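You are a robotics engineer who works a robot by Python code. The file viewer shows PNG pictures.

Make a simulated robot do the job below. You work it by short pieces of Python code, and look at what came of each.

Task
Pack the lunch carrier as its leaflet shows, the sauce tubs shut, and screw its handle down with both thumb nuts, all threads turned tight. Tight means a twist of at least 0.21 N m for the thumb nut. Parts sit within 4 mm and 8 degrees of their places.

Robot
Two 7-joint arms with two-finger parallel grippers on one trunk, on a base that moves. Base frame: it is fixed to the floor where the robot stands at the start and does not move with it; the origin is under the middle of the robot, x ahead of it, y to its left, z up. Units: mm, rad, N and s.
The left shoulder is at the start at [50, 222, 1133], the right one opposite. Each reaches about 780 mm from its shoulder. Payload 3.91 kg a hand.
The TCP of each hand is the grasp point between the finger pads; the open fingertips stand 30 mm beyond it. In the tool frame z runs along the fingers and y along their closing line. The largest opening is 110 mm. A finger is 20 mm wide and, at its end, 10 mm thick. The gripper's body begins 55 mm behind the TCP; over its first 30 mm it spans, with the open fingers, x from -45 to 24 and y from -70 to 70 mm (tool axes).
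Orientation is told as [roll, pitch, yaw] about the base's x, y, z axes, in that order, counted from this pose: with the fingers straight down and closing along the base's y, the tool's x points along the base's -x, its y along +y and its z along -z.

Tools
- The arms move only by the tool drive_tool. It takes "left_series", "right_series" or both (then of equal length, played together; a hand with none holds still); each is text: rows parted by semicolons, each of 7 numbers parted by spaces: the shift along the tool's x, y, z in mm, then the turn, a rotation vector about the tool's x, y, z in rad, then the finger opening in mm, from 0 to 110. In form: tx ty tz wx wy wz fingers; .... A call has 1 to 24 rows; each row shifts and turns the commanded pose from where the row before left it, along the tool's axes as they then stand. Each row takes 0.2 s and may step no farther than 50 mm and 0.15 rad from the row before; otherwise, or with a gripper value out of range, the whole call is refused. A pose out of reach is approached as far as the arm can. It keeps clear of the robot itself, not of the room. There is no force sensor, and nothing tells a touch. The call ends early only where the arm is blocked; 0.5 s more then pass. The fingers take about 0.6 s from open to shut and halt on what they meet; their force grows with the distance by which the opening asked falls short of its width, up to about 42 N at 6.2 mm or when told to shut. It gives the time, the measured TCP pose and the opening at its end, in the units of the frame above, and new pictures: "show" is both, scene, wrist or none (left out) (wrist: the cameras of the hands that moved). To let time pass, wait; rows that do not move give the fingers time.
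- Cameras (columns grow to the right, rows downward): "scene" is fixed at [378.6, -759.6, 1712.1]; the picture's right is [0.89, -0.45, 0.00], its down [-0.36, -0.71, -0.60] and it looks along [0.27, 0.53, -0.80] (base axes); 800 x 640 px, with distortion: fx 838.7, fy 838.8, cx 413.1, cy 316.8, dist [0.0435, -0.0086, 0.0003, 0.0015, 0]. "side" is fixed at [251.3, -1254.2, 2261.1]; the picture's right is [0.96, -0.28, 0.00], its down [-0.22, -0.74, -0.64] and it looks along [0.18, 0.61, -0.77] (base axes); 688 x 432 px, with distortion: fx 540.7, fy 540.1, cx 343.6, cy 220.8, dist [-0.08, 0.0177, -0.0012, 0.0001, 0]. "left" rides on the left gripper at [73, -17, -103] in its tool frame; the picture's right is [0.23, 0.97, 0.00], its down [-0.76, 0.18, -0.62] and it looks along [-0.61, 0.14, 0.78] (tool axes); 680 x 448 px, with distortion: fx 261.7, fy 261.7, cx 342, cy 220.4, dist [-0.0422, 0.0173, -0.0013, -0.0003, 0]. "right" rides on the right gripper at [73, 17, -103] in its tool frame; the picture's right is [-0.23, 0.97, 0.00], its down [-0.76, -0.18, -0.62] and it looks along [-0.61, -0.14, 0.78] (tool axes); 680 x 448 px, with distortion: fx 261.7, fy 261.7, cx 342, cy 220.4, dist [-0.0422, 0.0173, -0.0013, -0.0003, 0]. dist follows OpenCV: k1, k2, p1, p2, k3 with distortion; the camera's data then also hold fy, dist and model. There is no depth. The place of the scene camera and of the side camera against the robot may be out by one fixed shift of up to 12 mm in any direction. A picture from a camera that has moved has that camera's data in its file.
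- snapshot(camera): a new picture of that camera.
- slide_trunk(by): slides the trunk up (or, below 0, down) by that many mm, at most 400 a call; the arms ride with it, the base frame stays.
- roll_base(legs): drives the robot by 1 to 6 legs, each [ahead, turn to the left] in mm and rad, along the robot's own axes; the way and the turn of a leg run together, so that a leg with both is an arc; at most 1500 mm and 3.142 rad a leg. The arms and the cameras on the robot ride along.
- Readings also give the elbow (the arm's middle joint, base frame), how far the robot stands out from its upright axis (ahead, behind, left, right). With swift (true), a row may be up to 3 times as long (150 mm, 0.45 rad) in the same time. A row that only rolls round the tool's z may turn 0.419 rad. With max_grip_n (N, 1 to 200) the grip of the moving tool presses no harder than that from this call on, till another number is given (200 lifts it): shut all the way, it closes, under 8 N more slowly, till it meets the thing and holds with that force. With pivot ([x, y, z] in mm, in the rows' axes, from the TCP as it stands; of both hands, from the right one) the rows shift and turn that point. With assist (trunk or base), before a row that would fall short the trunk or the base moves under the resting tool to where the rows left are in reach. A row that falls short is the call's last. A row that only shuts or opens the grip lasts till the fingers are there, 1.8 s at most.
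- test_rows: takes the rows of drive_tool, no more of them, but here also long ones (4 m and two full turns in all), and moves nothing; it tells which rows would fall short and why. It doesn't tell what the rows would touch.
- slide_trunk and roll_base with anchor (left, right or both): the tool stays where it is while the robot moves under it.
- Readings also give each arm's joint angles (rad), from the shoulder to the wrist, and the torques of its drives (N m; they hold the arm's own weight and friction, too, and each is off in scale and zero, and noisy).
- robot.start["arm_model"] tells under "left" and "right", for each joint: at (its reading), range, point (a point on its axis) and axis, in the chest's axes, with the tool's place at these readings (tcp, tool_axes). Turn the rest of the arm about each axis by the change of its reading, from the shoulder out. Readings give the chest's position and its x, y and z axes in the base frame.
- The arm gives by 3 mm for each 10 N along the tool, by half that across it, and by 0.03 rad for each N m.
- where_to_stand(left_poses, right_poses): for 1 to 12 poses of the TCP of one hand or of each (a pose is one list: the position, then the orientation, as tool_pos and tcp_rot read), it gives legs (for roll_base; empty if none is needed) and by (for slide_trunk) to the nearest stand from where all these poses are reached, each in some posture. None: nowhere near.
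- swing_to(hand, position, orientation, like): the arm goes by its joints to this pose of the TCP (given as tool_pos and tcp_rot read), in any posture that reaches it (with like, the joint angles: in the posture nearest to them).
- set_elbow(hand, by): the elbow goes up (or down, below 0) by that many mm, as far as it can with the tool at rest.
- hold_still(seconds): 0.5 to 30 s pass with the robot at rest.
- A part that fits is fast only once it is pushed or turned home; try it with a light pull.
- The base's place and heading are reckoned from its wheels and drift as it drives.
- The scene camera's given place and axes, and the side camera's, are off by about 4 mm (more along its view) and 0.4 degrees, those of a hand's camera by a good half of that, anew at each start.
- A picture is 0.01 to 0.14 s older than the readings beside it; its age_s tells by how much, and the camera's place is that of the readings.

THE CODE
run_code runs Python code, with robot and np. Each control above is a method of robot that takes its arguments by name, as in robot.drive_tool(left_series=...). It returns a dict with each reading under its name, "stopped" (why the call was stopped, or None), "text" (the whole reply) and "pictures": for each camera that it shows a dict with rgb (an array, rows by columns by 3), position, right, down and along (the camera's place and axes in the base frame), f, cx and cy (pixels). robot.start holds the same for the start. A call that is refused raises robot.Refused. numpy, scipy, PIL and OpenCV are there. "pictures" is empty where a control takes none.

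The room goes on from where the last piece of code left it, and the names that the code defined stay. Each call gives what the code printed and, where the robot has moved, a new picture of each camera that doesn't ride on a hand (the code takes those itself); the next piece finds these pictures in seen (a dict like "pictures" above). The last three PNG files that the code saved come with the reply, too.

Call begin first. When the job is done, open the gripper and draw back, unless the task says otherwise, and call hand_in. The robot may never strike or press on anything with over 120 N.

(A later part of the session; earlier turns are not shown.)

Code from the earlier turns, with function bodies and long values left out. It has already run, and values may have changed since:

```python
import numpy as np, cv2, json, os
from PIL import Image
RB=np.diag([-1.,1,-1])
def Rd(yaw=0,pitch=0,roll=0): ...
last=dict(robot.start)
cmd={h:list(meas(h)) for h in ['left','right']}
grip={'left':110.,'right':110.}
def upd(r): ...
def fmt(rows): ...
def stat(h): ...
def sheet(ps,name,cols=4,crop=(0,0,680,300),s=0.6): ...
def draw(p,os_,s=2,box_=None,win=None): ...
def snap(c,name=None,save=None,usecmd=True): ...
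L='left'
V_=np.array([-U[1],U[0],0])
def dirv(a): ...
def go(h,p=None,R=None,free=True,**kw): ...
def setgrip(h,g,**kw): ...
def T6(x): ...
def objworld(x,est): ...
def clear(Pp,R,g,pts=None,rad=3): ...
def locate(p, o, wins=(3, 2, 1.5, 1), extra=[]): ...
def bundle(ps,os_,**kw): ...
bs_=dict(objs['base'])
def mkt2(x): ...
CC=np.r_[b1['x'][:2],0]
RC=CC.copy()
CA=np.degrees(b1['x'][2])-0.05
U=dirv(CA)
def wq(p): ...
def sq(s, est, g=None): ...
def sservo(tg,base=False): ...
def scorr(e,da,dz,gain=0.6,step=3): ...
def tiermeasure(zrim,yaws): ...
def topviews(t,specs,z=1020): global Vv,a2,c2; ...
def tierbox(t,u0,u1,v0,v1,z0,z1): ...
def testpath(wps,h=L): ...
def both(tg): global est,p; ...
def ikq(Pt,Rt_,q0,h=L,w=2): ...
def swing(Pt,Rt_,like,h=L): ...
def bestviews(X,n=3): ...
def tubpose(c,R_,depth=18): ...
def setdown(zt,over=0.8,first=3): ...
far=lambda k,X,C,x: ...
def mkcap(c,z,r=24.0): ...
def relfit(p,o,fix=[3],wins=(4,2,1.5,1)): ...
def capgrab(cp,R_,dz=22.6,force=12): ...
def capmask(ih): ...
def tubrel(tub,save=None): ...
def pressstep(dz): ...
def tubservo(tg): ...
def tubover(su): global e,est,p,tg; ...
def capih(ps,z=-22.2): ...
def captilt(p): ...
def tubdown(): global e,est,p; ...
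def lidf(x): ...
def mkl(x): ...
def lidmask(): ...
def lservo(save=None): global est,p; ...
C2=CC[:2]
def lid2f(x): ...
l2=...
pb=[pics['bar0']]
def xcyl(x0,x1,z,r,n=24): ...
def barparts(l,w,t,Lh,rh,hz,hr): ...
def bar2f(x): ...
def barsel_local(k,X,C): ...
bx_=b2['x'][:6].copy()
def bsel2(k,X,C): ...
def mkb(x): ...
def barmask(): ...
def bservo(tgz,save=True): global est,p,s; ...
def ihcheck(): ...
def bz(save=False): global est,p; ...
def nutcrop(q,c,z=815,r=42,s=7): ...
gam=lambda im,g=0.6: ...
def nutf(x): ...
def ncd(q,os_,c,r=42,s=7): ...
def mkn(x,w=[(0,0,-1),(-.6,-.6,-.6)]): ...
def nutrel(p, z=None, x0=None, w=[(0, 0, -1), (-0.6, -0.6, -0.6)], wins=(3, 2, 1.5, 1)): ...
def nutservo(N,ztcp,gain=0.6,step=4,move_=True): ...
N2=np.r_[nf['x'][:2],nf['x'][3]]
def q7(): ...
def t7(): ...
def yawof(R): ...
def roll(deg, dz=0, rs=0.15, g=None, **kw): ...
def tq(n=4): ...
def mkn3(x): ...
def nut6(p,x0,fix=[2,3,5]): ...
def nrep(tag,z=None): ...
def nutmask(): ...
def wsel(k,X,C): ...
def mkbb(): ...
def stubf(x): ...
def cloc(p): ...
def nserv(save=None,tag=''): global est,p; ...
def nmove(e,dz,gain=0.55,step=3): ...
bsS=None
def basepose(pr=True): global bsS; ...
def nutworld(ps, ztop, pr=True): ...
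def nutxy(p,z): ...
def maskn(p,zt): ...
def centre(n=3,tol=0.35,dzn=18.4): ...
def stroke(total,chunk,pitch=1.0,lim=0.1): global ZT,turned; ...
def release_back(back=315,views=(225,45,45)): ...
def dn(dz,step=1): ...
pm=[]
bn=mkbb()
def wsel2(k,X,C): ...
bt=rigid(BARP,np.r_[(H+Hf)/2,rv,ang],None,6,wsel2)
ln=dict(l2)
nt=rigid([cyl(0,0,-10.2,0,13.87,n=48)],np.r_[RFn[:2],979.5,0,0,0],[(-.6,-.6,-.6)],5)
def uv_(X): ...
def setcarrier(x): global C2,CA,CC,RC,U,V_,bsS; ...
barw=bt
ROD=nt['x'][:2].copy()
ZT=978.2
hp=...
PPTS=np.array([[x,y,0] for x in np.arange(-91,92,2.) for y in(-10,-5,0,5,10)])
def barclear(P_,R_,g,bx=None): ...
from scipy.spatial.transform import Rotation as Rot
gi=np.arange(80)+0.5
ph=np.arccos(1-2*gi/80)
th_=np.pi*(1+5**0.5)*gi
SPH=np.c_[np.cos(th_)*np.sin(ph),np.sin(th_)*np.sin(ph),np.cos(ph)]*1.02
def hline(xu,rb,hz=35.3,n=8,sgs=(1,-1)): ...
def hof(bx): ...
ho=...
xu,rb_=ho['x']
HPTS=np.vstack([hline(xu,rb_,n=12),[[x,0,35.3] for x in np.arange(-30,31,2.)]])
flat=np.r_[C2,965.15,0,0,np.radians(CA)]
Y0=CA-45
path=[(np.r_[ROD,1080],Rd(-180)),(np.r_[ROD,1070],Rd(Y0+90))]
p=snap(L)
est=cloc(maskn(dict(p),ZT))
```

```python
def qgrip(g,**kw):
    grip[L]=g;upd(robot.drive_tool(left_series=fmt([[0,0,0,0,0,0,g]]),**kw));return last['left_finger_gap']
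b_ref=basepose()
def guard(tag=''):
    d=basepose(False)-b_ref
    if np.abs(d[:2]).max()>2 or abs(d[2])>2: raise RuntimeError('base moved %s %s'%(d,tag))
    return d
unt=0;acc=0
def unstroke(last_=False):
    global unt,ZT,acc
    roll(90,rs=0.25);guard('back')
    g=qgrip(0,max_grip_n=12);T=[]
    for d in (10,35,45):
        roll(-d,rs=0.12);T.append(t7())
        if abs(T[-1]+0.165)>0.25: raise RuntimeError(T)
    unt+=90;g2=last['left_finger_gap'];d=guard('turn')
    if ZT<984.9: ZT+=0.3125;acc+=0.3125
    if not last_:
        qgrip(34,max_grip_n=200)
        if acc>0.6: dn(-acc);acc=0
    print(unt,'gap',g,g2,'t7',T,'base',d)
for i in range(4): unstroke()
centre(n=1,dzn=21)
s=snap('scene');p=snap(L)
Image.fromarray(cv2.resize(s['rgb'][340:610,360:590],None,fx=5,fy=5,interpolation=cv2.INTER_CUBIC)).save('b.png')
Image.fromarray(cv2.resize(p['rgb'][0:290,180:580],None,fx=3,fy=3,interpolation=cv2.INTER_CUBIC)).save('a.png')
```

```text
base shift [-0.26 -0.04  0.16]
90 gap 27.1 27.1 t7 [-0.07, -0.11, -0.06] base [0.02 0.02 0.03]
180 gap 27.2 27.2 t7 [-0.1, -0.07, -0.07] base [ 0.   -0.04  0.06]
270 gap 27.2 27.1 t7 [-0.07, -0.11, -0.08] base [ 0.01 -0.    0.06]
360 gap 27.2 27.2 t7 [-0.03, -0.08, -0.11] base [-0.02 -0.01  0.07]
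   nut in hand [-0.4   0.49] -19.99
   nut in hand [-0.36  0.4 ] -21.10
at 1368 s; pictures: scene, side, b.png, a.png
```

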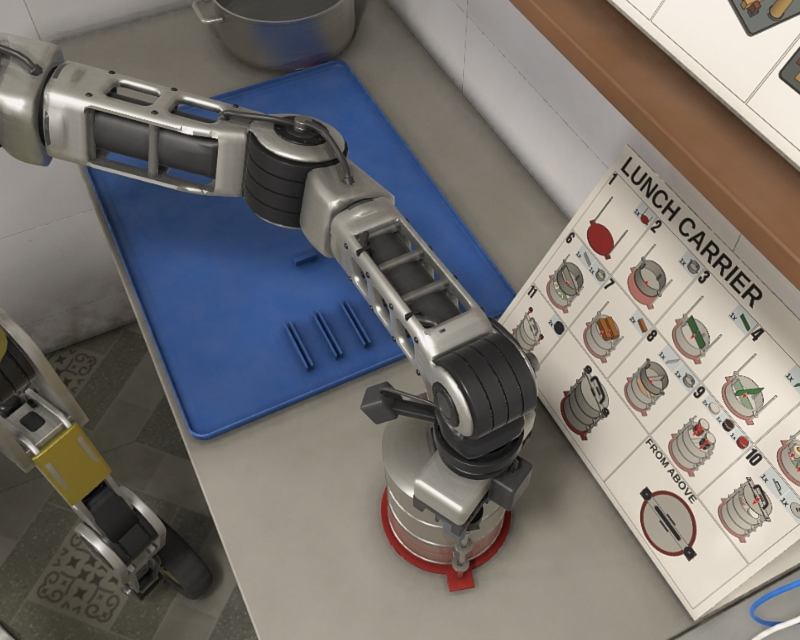

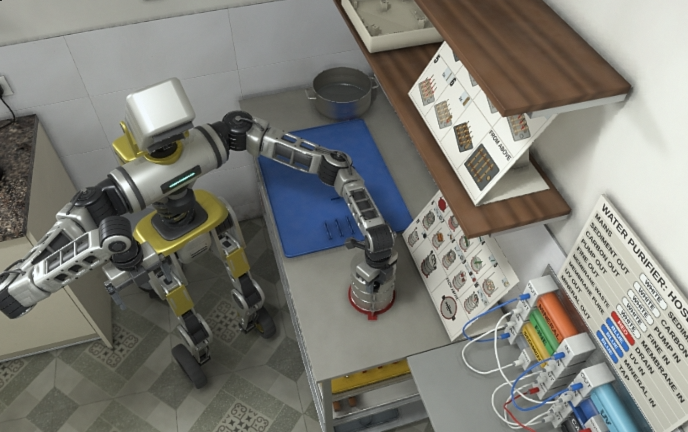

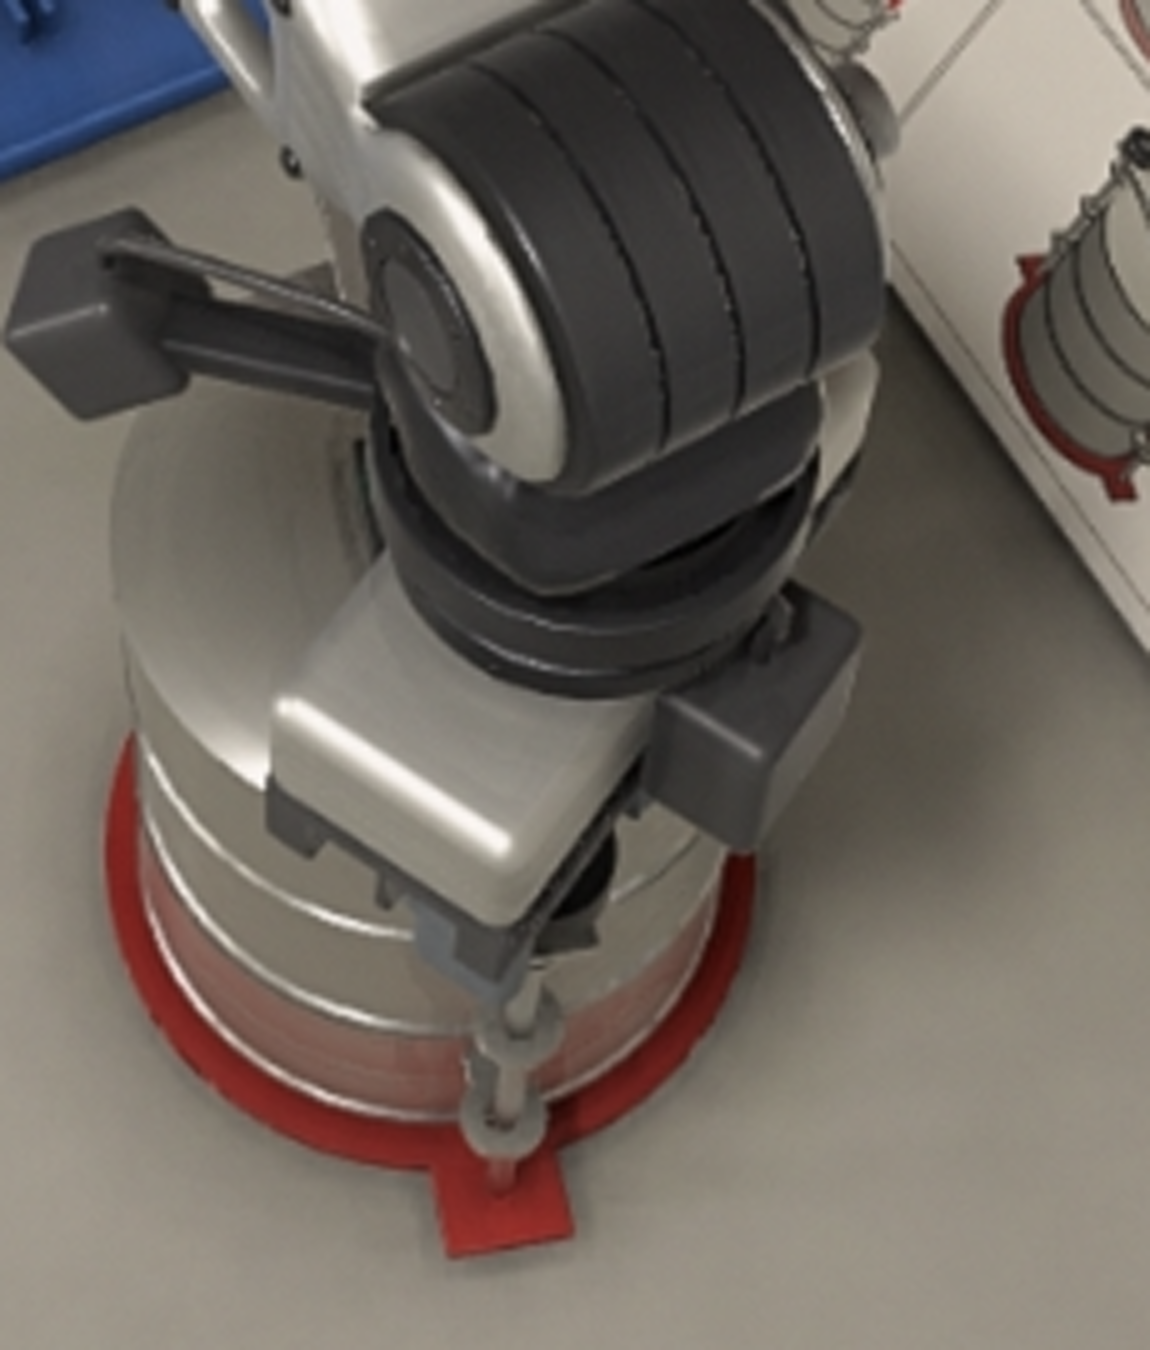

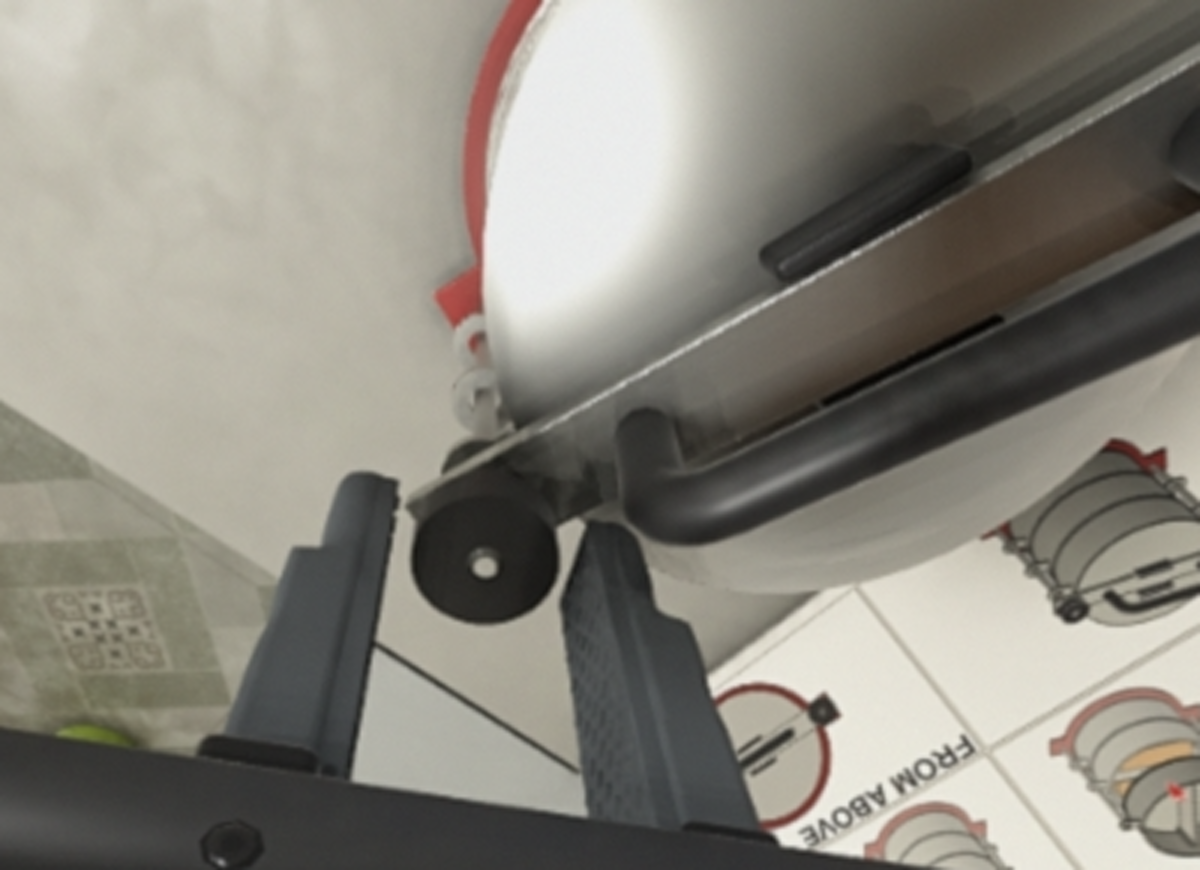

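```python
ims=[]
for k in range(4):
    for i in range(4): unstroke()
    centre(n=1,dzn=21-0.6*(k+1));p=snap(L);ims.append(ncd(p,[],np.r_[ROD,ZT],r=45,s=7))
sheet(ims,'a.png',cols=2,s=1);print(ZT)
```

```text
450 gap 27.1 27.1 t7 [-0.07, -0.12, -0.07] base [0.   0.01 0.07]
540 gap 27.3 27.3 t7 [-0.07, -0.13, -0.11] base [0.02 0.06 0.06]
630 gap 27.2 27.2 t7 [-0.07, -0.09, -0.07] base [0.02 0.06 0.07]
720 gap 27.1 27.1 t7 [-0.06, -0.09, -0.09] base [-0.04  0.01  0.13]
   nut in hand [0.26 0.14] -20.79
810 gap 27.2 27.2 t7 [-0.08, -0.09, -0.1] base [-0.06  0.02  0.14]
900 gap 27.1 27.1 t7 [-0.12, -0.1, -0.09] base [-0.03  0.04  0.11]
990 gap 27.1 27.1 t7 [-0.13, -0.12, -0.08] base [-0.06 -0.01  0.09]
1080 gap 27.2 27.2 t7 [-0.07, -0.08, -0.08] base [-0.11  0.03  0.05]
   nut in hand [-0.7   0.09] -21.93
   nut in hand [-0.1  -0.68] -20.12
1170 gap 26.9 26.9 t7 [-0.08, -0.11, -0.09] base [-0.12  0.03  0.07]
1260 gap 27.1 27.1 t7 [-0.06, -0.09, -0.13] base [-0.18  0.04  0.02]
1350 gap 27.1 27.1 t7 [-0.15, -0.11, -0.08] base [-0.13  0.04  0.08]
1440 gap 27.2 27.2 t7 [-0.1, -0.1, -0.09] base [-0.16  0.06  0.07]
   nut in hand [-0.63  0.09] -19.42
   nut in hand [-0.28 -0.6 ] -19.64
1530 gap 26.9 26.9 t7 [-0.11, -0.11, -0.09] base [-0.23  0.09 -0.06]
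1620 gap 26.8 26.8 t7 [-0.1, -0.07, -0.08] base [-0.29  0.09 -0.1 ]
1710 gap 27.1 27.1 t7 [-0.09, -0.12, -0.11] base [-0.31  0.12 -0.12]
1800 gap 27.2 27.2 t7 [-0.05, -0.09, -0.13] base [-0.29  0.17 -0.09]
   nut in hand [-0.78 -0.39] -20.12
   nut in hand [-0.62 -0.7 ] -19.01
984.45
at 1490 s; pictures: scene, side, a.png
```

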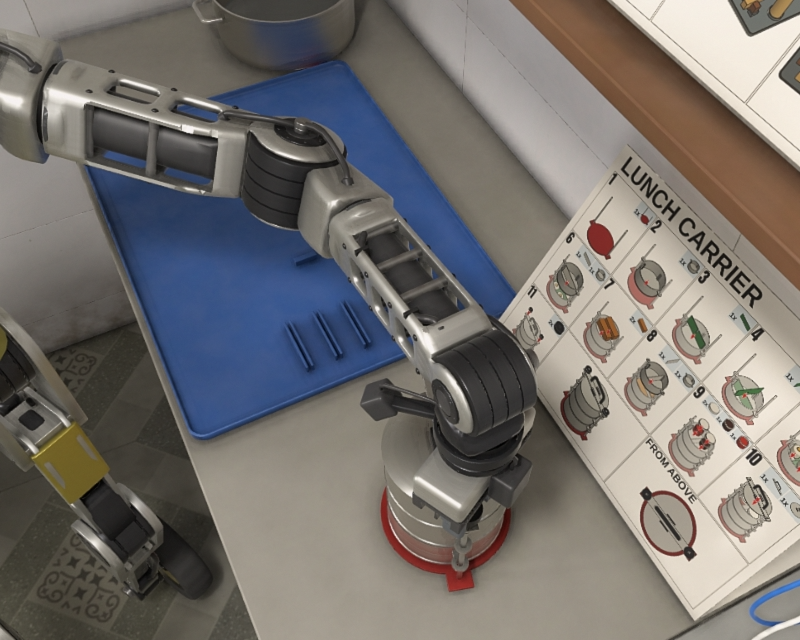

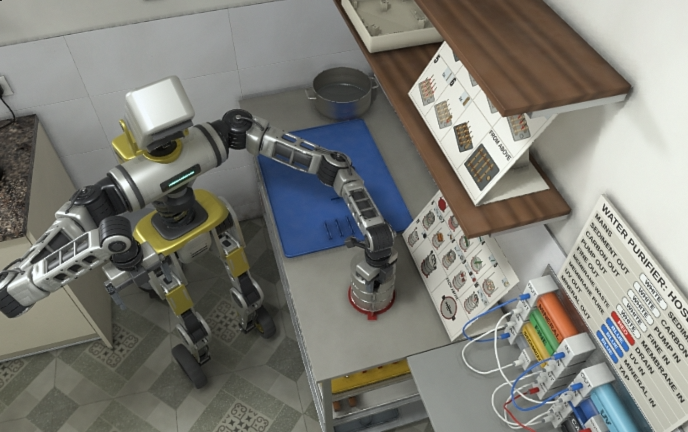

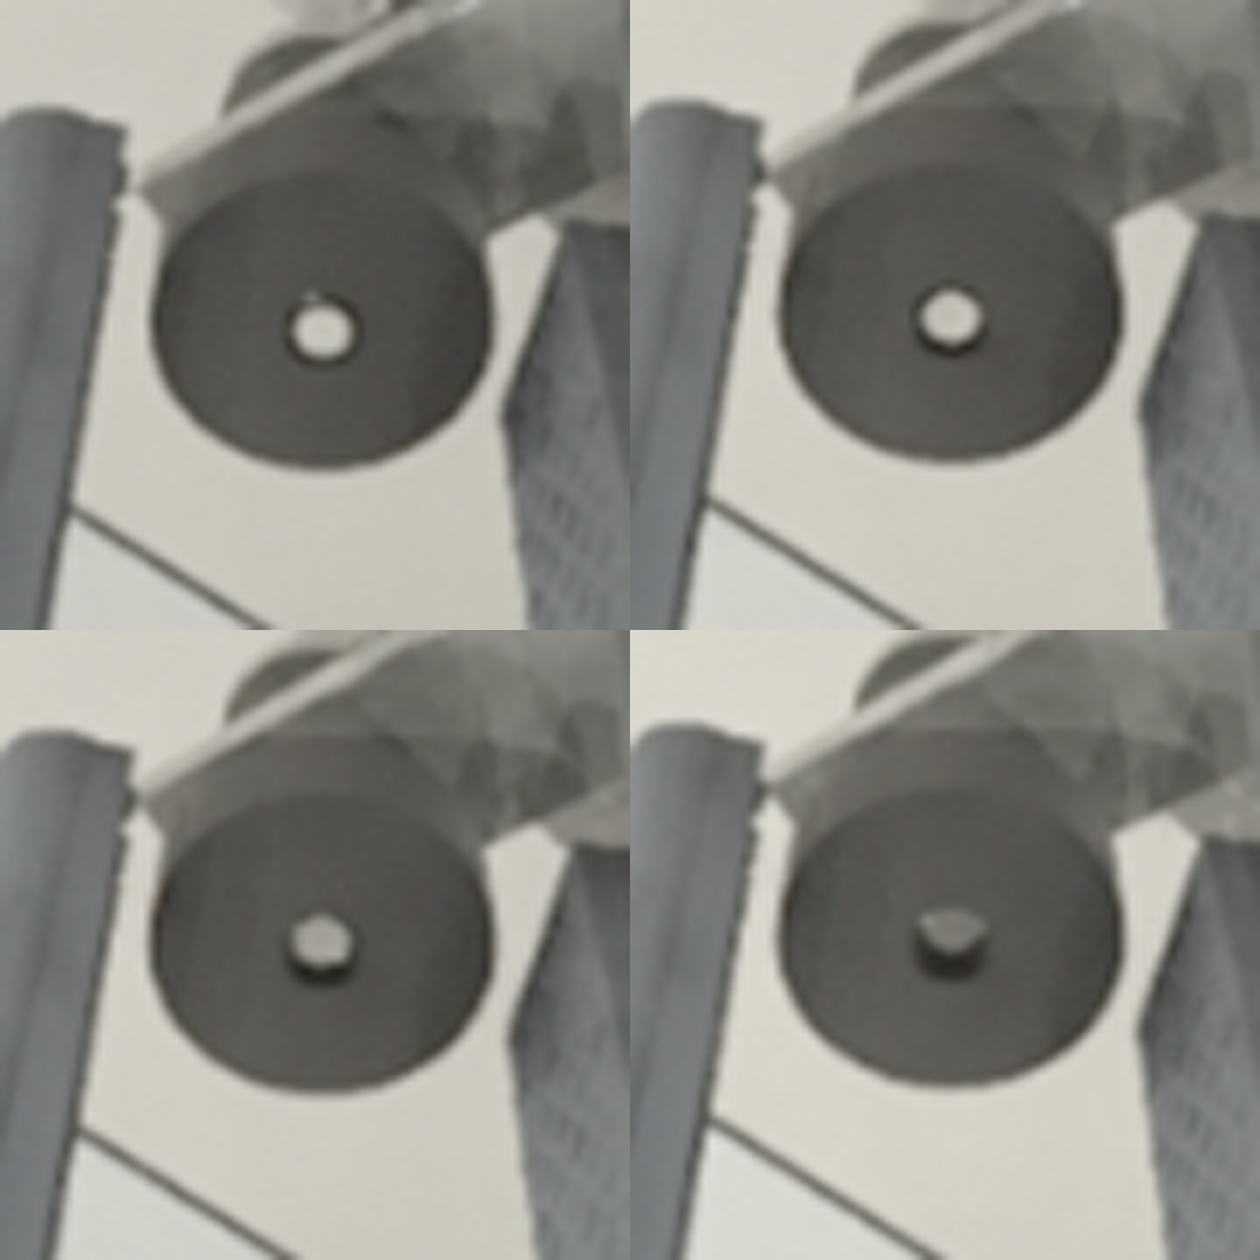

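```python
unstroke();unstroke(True);qgrip(0,max_grip_n=18)
def relz():
    p=snap(L);est=cloc(maskn(dict(p),ZT+3));return est[0][2],p['est'][0][2]
z0=relz();c0=cmd[L][0][2]
for i in range(6):
    dn(-1.0 if i<4 else -1.5);z=relz();d=guard('lift')
    print('cmd +%.1f'%(cmd[L][0][2]-c0),'rel carrier %.2f enc %.2f'%(z[0]-z0[0],z[1]-z0[1]),'shoulder',last['left_joint torques'][0],d)
    if i>=2 and (z[0]-z0[0])<cmd[L][0][2]-c0-2: print('held');break
```

```text
1890 gap 26.8 26.8 t7 [-0.1, -0.09, -0.08] base [-0.44  0.31 -0.25]
1980 gap 26.4 26.3 t7 [-0.08, -0.07, -0.11] base [-0.48  0.4  -0.22]
cmd +1.0 rel carrier 0.66 enc 0.65 shoulder 15.48 [-0.5   0.38 -0.22]
cmd +2.0 rel carrier 1.86 enc 1.88 shoulder 15.62 [-0.48  0.37 -0.22]
cmd +3.0 rel carrier 2.70 enc 2.98 shoulder 15.57 [-0.5   0.37 -0.21]
cmd +4.0 rel carrier 3.70 enc 3.94 shoulder 15.6 [-0.5   0.37 -0.22]
cmd +5.5 rel carrier 4.59 enc 5.19 shoulder 15.26 [-0.48  0.35 -0.23]
cmd +7.0 rel carrier 6.15 enc 6.02 shoulder 15.72 [-0.49  0.38 -0.22]
at 1508 s; pictures: scene, side
```

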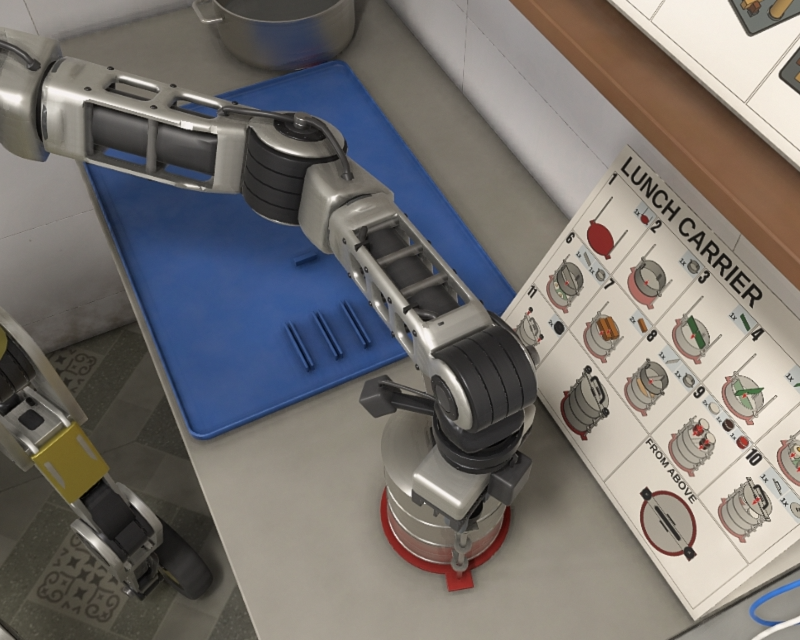

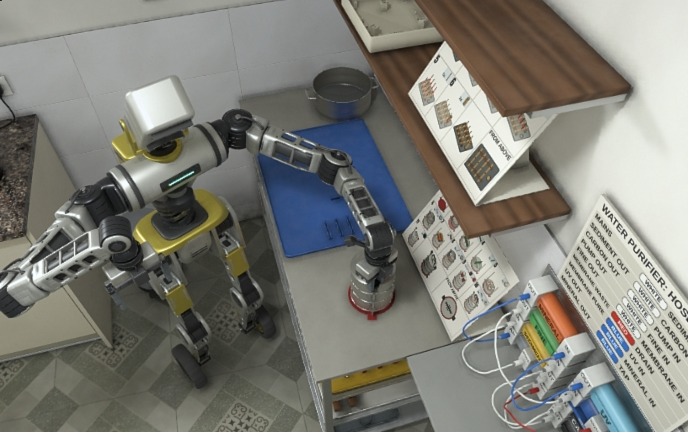

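```python
dn(-8,step=1.5);guard();dn(-10,step=3);guard();dn(-60,step=12)
p=snap(L);print(nutxy(p,-19.0),last['left_finger_gap'])
path=[(np.array([620,-250,1085.]),Rd(-55)),(np.array([640,-80,1020.]),Rd(-45)),(np.r_[N2[:2],880],Rd(-45))]
print(testpath(path))
for P_,R_ in path: go(L,P_,R_,quiet=True,step=30)
p=snap(L);of=nutrel(p,None,np.array([0,0,-19.]));print('in hand',of['x'][:3]);zin=of['x'][2]
dn(p['est'][0][2]-(820.54-zin)-8,step=10)
q=setdown(820.54-zin,over=0.6,first=2.5)
setgrip(L,38,max_grip_n=200);p,o=nrep('open')
dn(-40,step=8);p=snap(L);o=nutrel(p,820.54-p['est'][0][2],[0,0]);N2=objworld(o['x'],p['est'])[0];print(N2);stat(L)
s=snap('scene')
Image.fromarray(cv2.resize(s['rgb'][340:610,360:590],None,fx=5,fy=5,interpolation=cv2.INTER_CUBIC)).save('b.png')
```

```text
[-0.05  0.03] 26.3
every row is in reach
in hand [  0.67   0.32 -20.21]
z 2.2319708465118993 hand-cmd [ 1.22  0.8  -0.28]
z -0.4519281636262349 hand-cmd [ 1.05  1.22 -0.13]
gap 38.4 
open xy [ -1.05  -0.06 -19.69] | tiltfit [-0.98 -0.1 ] 1.1 deg gap 38.4
[653.12 -30.66 820.54]
left t=1522 pos [652.6 -29.7 881. ] rpy [ -0.17   0.   -45.61] gap 38.4 err [0.33 2.28 0.58] rerr [-0.08  0.13 -0.44] q [ 0.95  1.9  -1.75  1.83  1.58 -0.78  0.26]
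at 1522 s; pictures: scene, side, b.png
```

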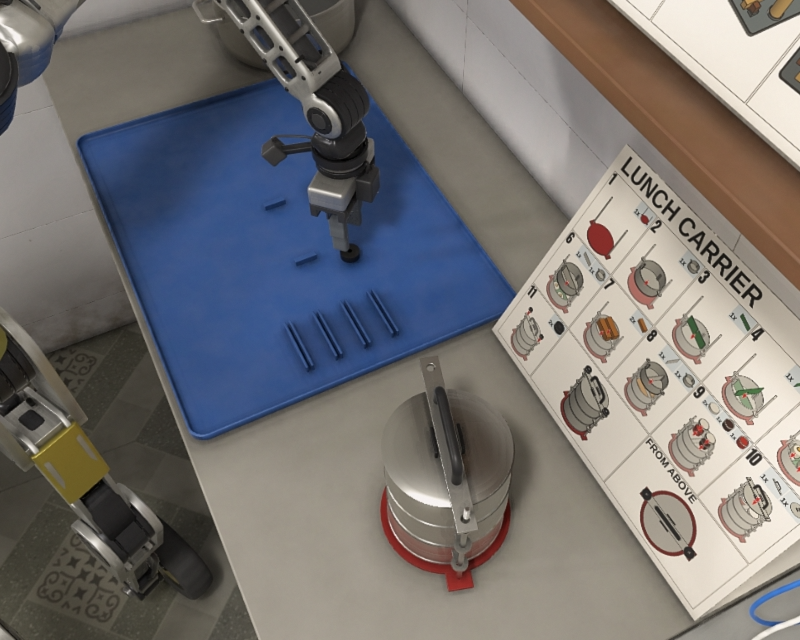

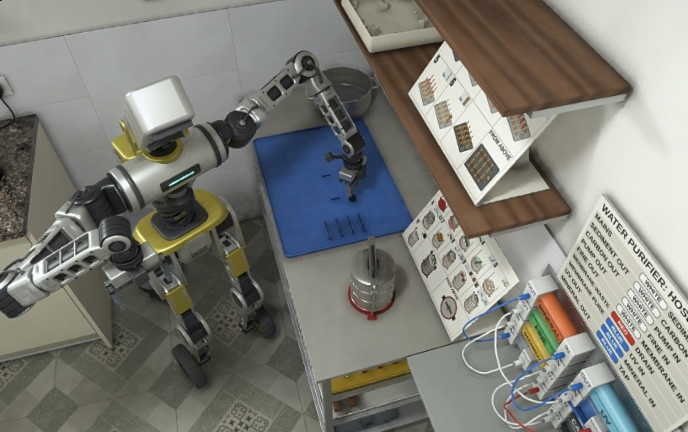

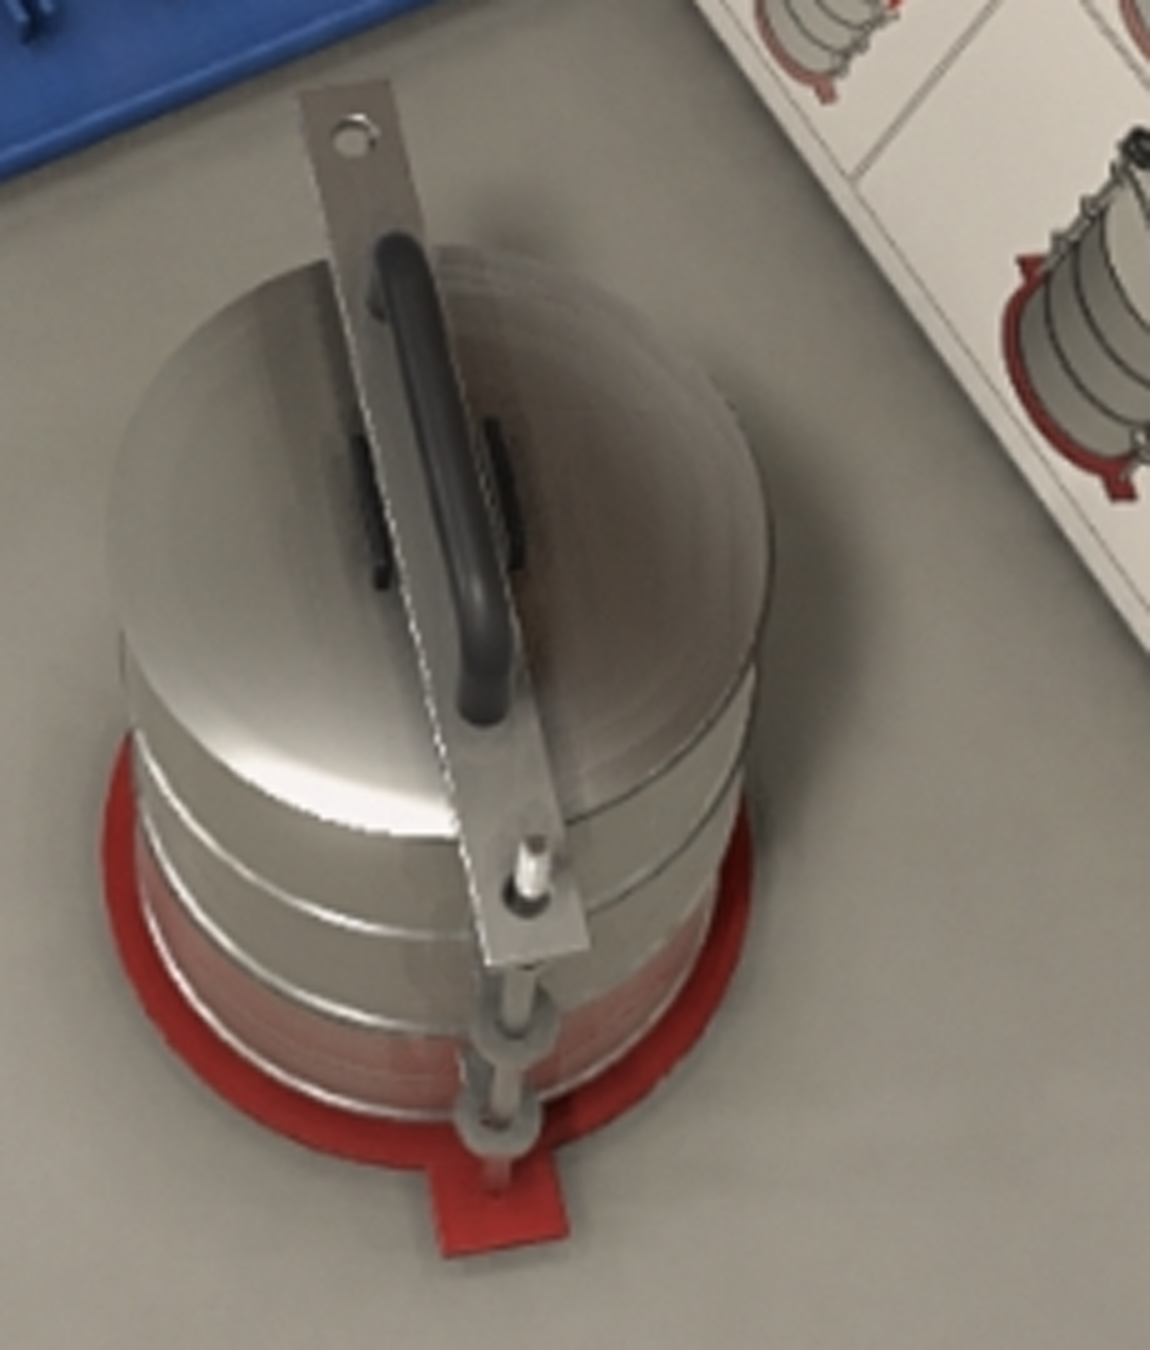

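```python
bx0=bs_['x'].copy();basepose();x=bs_['x'].copy();x[:3]=bsS[:3]-np.r_[b_ref[:2],np.radians(b_ref[2])];dsh=x[:3]-bx0[:3];print(dsh)
setcarrier(x);l2['x'][:2]+=dsh[:2];bt['x'][:2]+=dsh[:2];b_ref=basepose()
def bargrip(bx):
    Rb=T6(bx);a=np.degrees(bx[5]);pit=np.degrees(np.arcsin(-Rb[2,0]));Rg=Rd(a,pit)
    return bx[:3]+Rb@np.array([-9,0,50.3]),Rg
Pg,Rg=bargrip(bt['x']);print(Pg,(Rg@RB)[:,0],T6(bt['x'])[:,0])
path=[(np.array([640,-80,1020.]),Rd(-60)),(np.array([620,-250,1090.]),Rd(-90)),(Pg-Rg[:,2]*55,Rg)]
print(testpath(path+[(Pg,Rg)]))
for P_,R_ in path: go(L,P_,R_,quiet=True,g=40)
bt['sel']=lambda k,X,C,x: (lambda Xl: (Xl[:,2]>-1)&(np.abs(Xl[:,0])>20) if k==0 else (np.abs(Xl[:,0])<26 if k==3 else np.full(len(X),k==2)))((X-x[:3])@T6(x))
p=snap(L);p['sp']=1.0;s=snap('scene');s['mask']=sq(s,p['est'])['mask'];old=bt['x'].copy()
bt['fix']=[3];bundle([p],[bt,dict(l2,fix=list(range(12))),mkbb()],wins=(3,2,1.5,1));print(bt['x'][:3]-old[:3],np.degrees(bt['x'][3:]-old[3:]),p['d'][:3])
Image.fromarray(draw(p,[bt,l2],s=4,box_=(190,0,510,300))).save('a.png')
```

```text
base shift [-0.75  0.34 -0.05]
[-0.49  0.38 -0.  ]
   base shift [-0.26 -0.04  0.15]
[ 587.47 -423.09 1024.13] [-0.27 -0.95 -0.14] [-0.26 -0.95 -0.14]
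every row is in reach
n 310 median |r| 0.295 inl 0.84
[-0.97 -0.29 -2.35] [ 0.    0.96 -0.9 ] [-0.67  0.21 -0.41]
at 1527 s; pictures: scene, side, a.png
```

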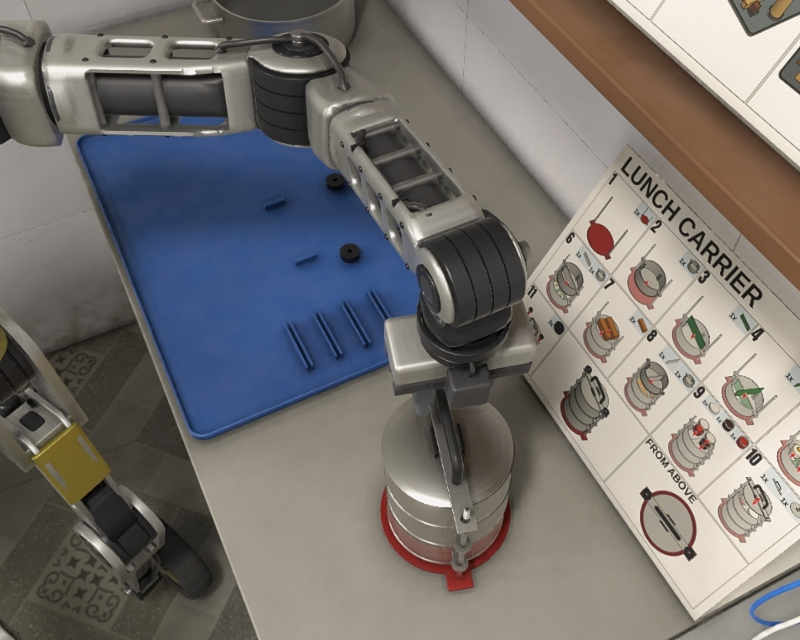

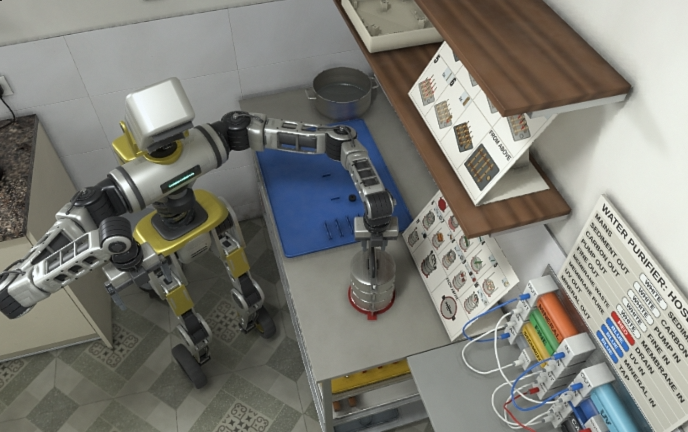

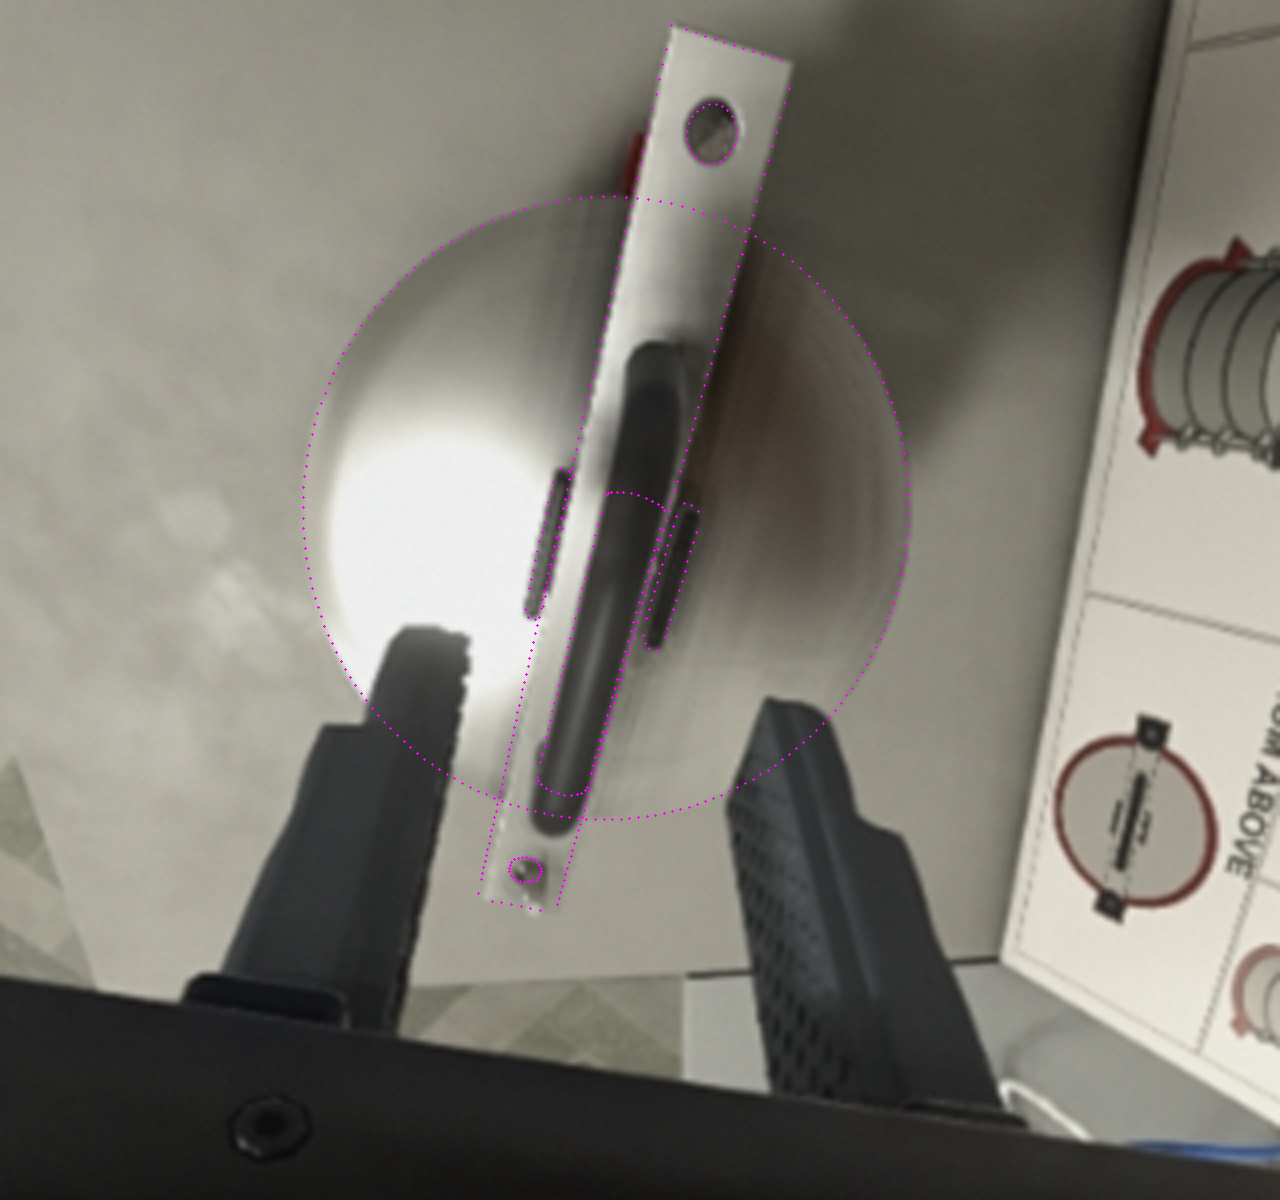

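```python
bt['x']=old.copy()
def hs2(Pt,Rt_,ref,extra=[]):
    p=snap(L);est=locate(p,ref,extra=extra);e=est[0]-Pt;r=Rot.from_matrix(est[1]@Rt_.T).as_rotvec();print('  hand err',e,np.degrees(r),'vis-cmd',est[0]-cmd[L][0]);return p,e,r,est
def hc2(e,r,gain=0.6,step=4,rem=np.zeros(3)):
    R=Rot.from_rotvec(-r*gain*(np.abs(r)>0.003)).as_matrix()
    go(L,cmd[L][0]-(e-rem)*[gain,gain,1],R@cmd[L][1],free=False,quiet=True,step=step)
for k in (25,8,0):
    go(L,Pg-Rg[:,2]*k+(cmd[L][0]-(Pg-Rg[:,2]*{25:55,8:25,0:8}[k])),free=False,quiet=True,step=6)
    p,e,r,est=hs2(Pg-Rg[:,2]*k,Rg,bt,[l2])
    if np.abs(e).max()>0.4: hc2(e,r,0.55)
p,e,r,est=hs2(Pg,Rg,bt,[l2]);guard()
F=est[1]@RB;Rr=F.T@T6(bt['x']);x0=np.r_[F.T@(bt['x'][:3]-est[0]),0,0,np.arctan2(Rr[1,0],Rr[0,0])];print('pre',x0,Rr[2])
setgrip(L,18,max_grip_n=200);setgrip(L,0,max_grip_n=5);print(guard());setgrip(L,0,max_grip_n=35)
p=snap(L);xx=x0.copy();xx[1]=0;ih=relfit(wq(p),dict(mkb(xx),w=None),fix=[2,3,4],wins=(2.5,1.5,1));print(ih['x'][:3],np.degrees(ih['x'][3:]),guard())
Image.fromarray(draw(wq(p),[ih],s=4,box_=(220,0,540,300))).save('a.png')
```

```text
hand err [ 0.75  0.43 -0.72] [ 0.06  0.02 -0.13] vis-cmd [ 0.7   0.54 -0.61]
  hand err [0.05 0.64 0.19] [ 0.07  0.06 -0.13] vis-cmd [ 0.42  0.99 -0.42]
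  hand err [ 0.05  0.54 -0.71] [ 0.13  0.11 -0.14] vis-cmd [ 0.44  1.24 -1.13]
  hand err [ 0.08  0.51 -0.69] [ 0.11  0.09 -0.14] vis-cmd [ 0.5   1.5  -1.82]
pre [  9.47   1.63 -49.51   0.     0.     0.  ] [0.   0.03 1.  ]
gap 18.5 
gap 10.1 
[ 0.02  0.04 -0.01]
gap 10.0 
[ 10.02   1.58 -49.51] [0.   0.   0.53] [0.   0.01 0.  ]
at 1533 s; pictures: scene, side, a.png
```

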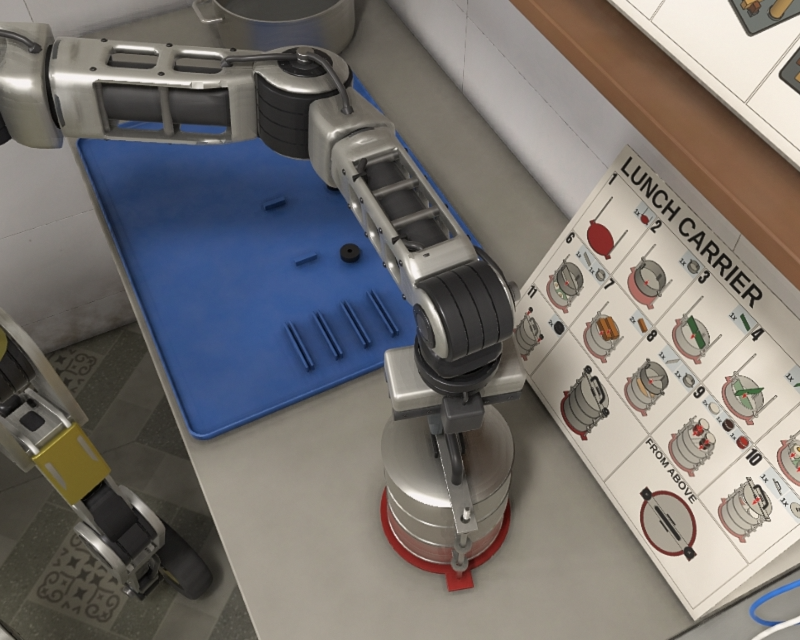

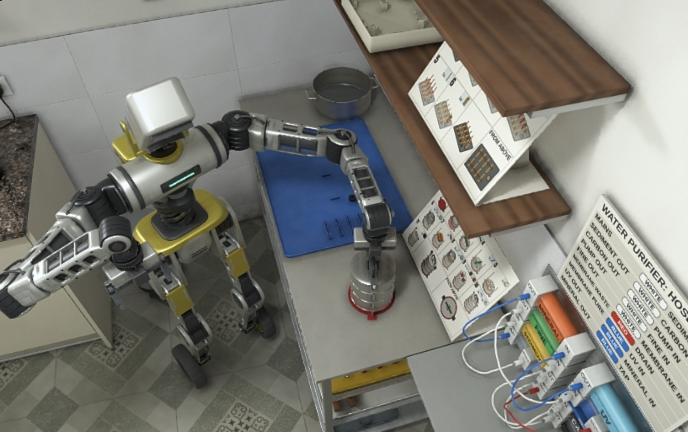

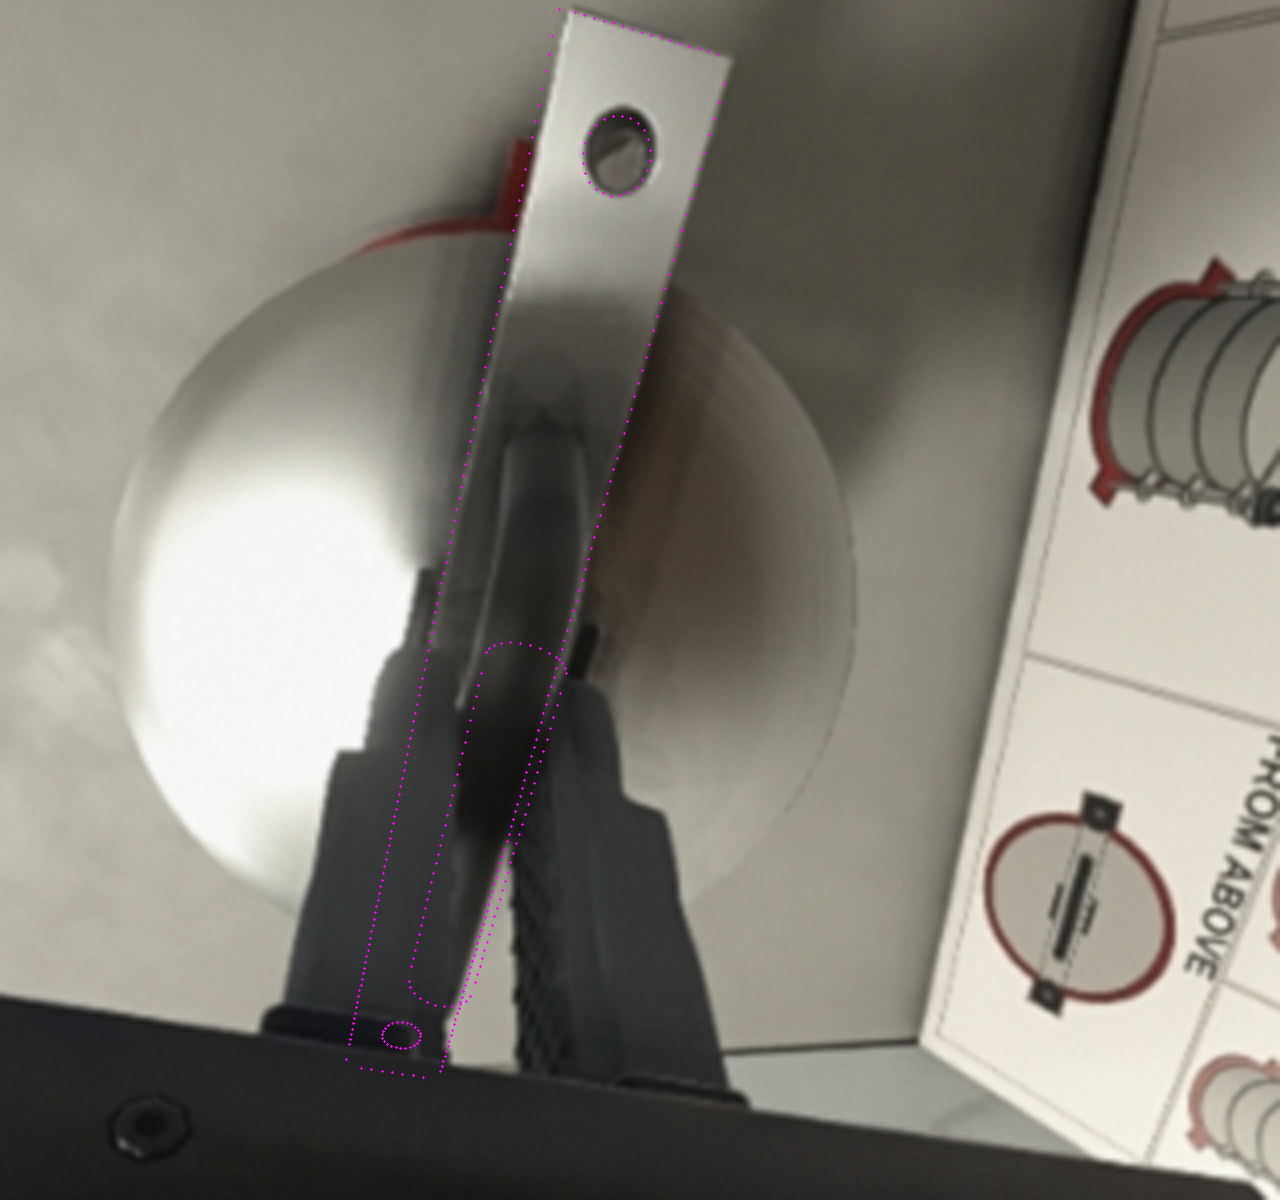

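```python
go(L,cmd[L][0]-0.7*U+[0,0,2],free=False,quiet=True,step=1)
for dz in (3,4,5,6,8,25):
    dn(-dz,step=2 if dz<20 else 8);p=snap(L);print(guard(),p['est'][0]-cmd[L][0])
s=snap('scene');Image.fromarray(cv2.resize(s['rgb'][340:610,360:590],None,fx=4,fy=4,interpolation=cv2.INTER_CUBIC)).save('b.png')
```

```text
[-0.    0.01 -0.01] [ 0.22 -0.4  -0.89]
[-0.01  0.02  0.01] [ 0.36  0.47 -0.4 ]
[ 0.   -0.01  0.  ] [ 0.74  0.19 -0.87]
[0.   0.01 0.  ] [ 0.65  0.68 -0.46]
[-0.01  0.02  0.  ] [ 0.8   0.37 -0.66]
[ 0.   -0.    0.03] [ 0.21  0.78 -0.06]
at 1539 s; pictures: scene, side, b.png
```

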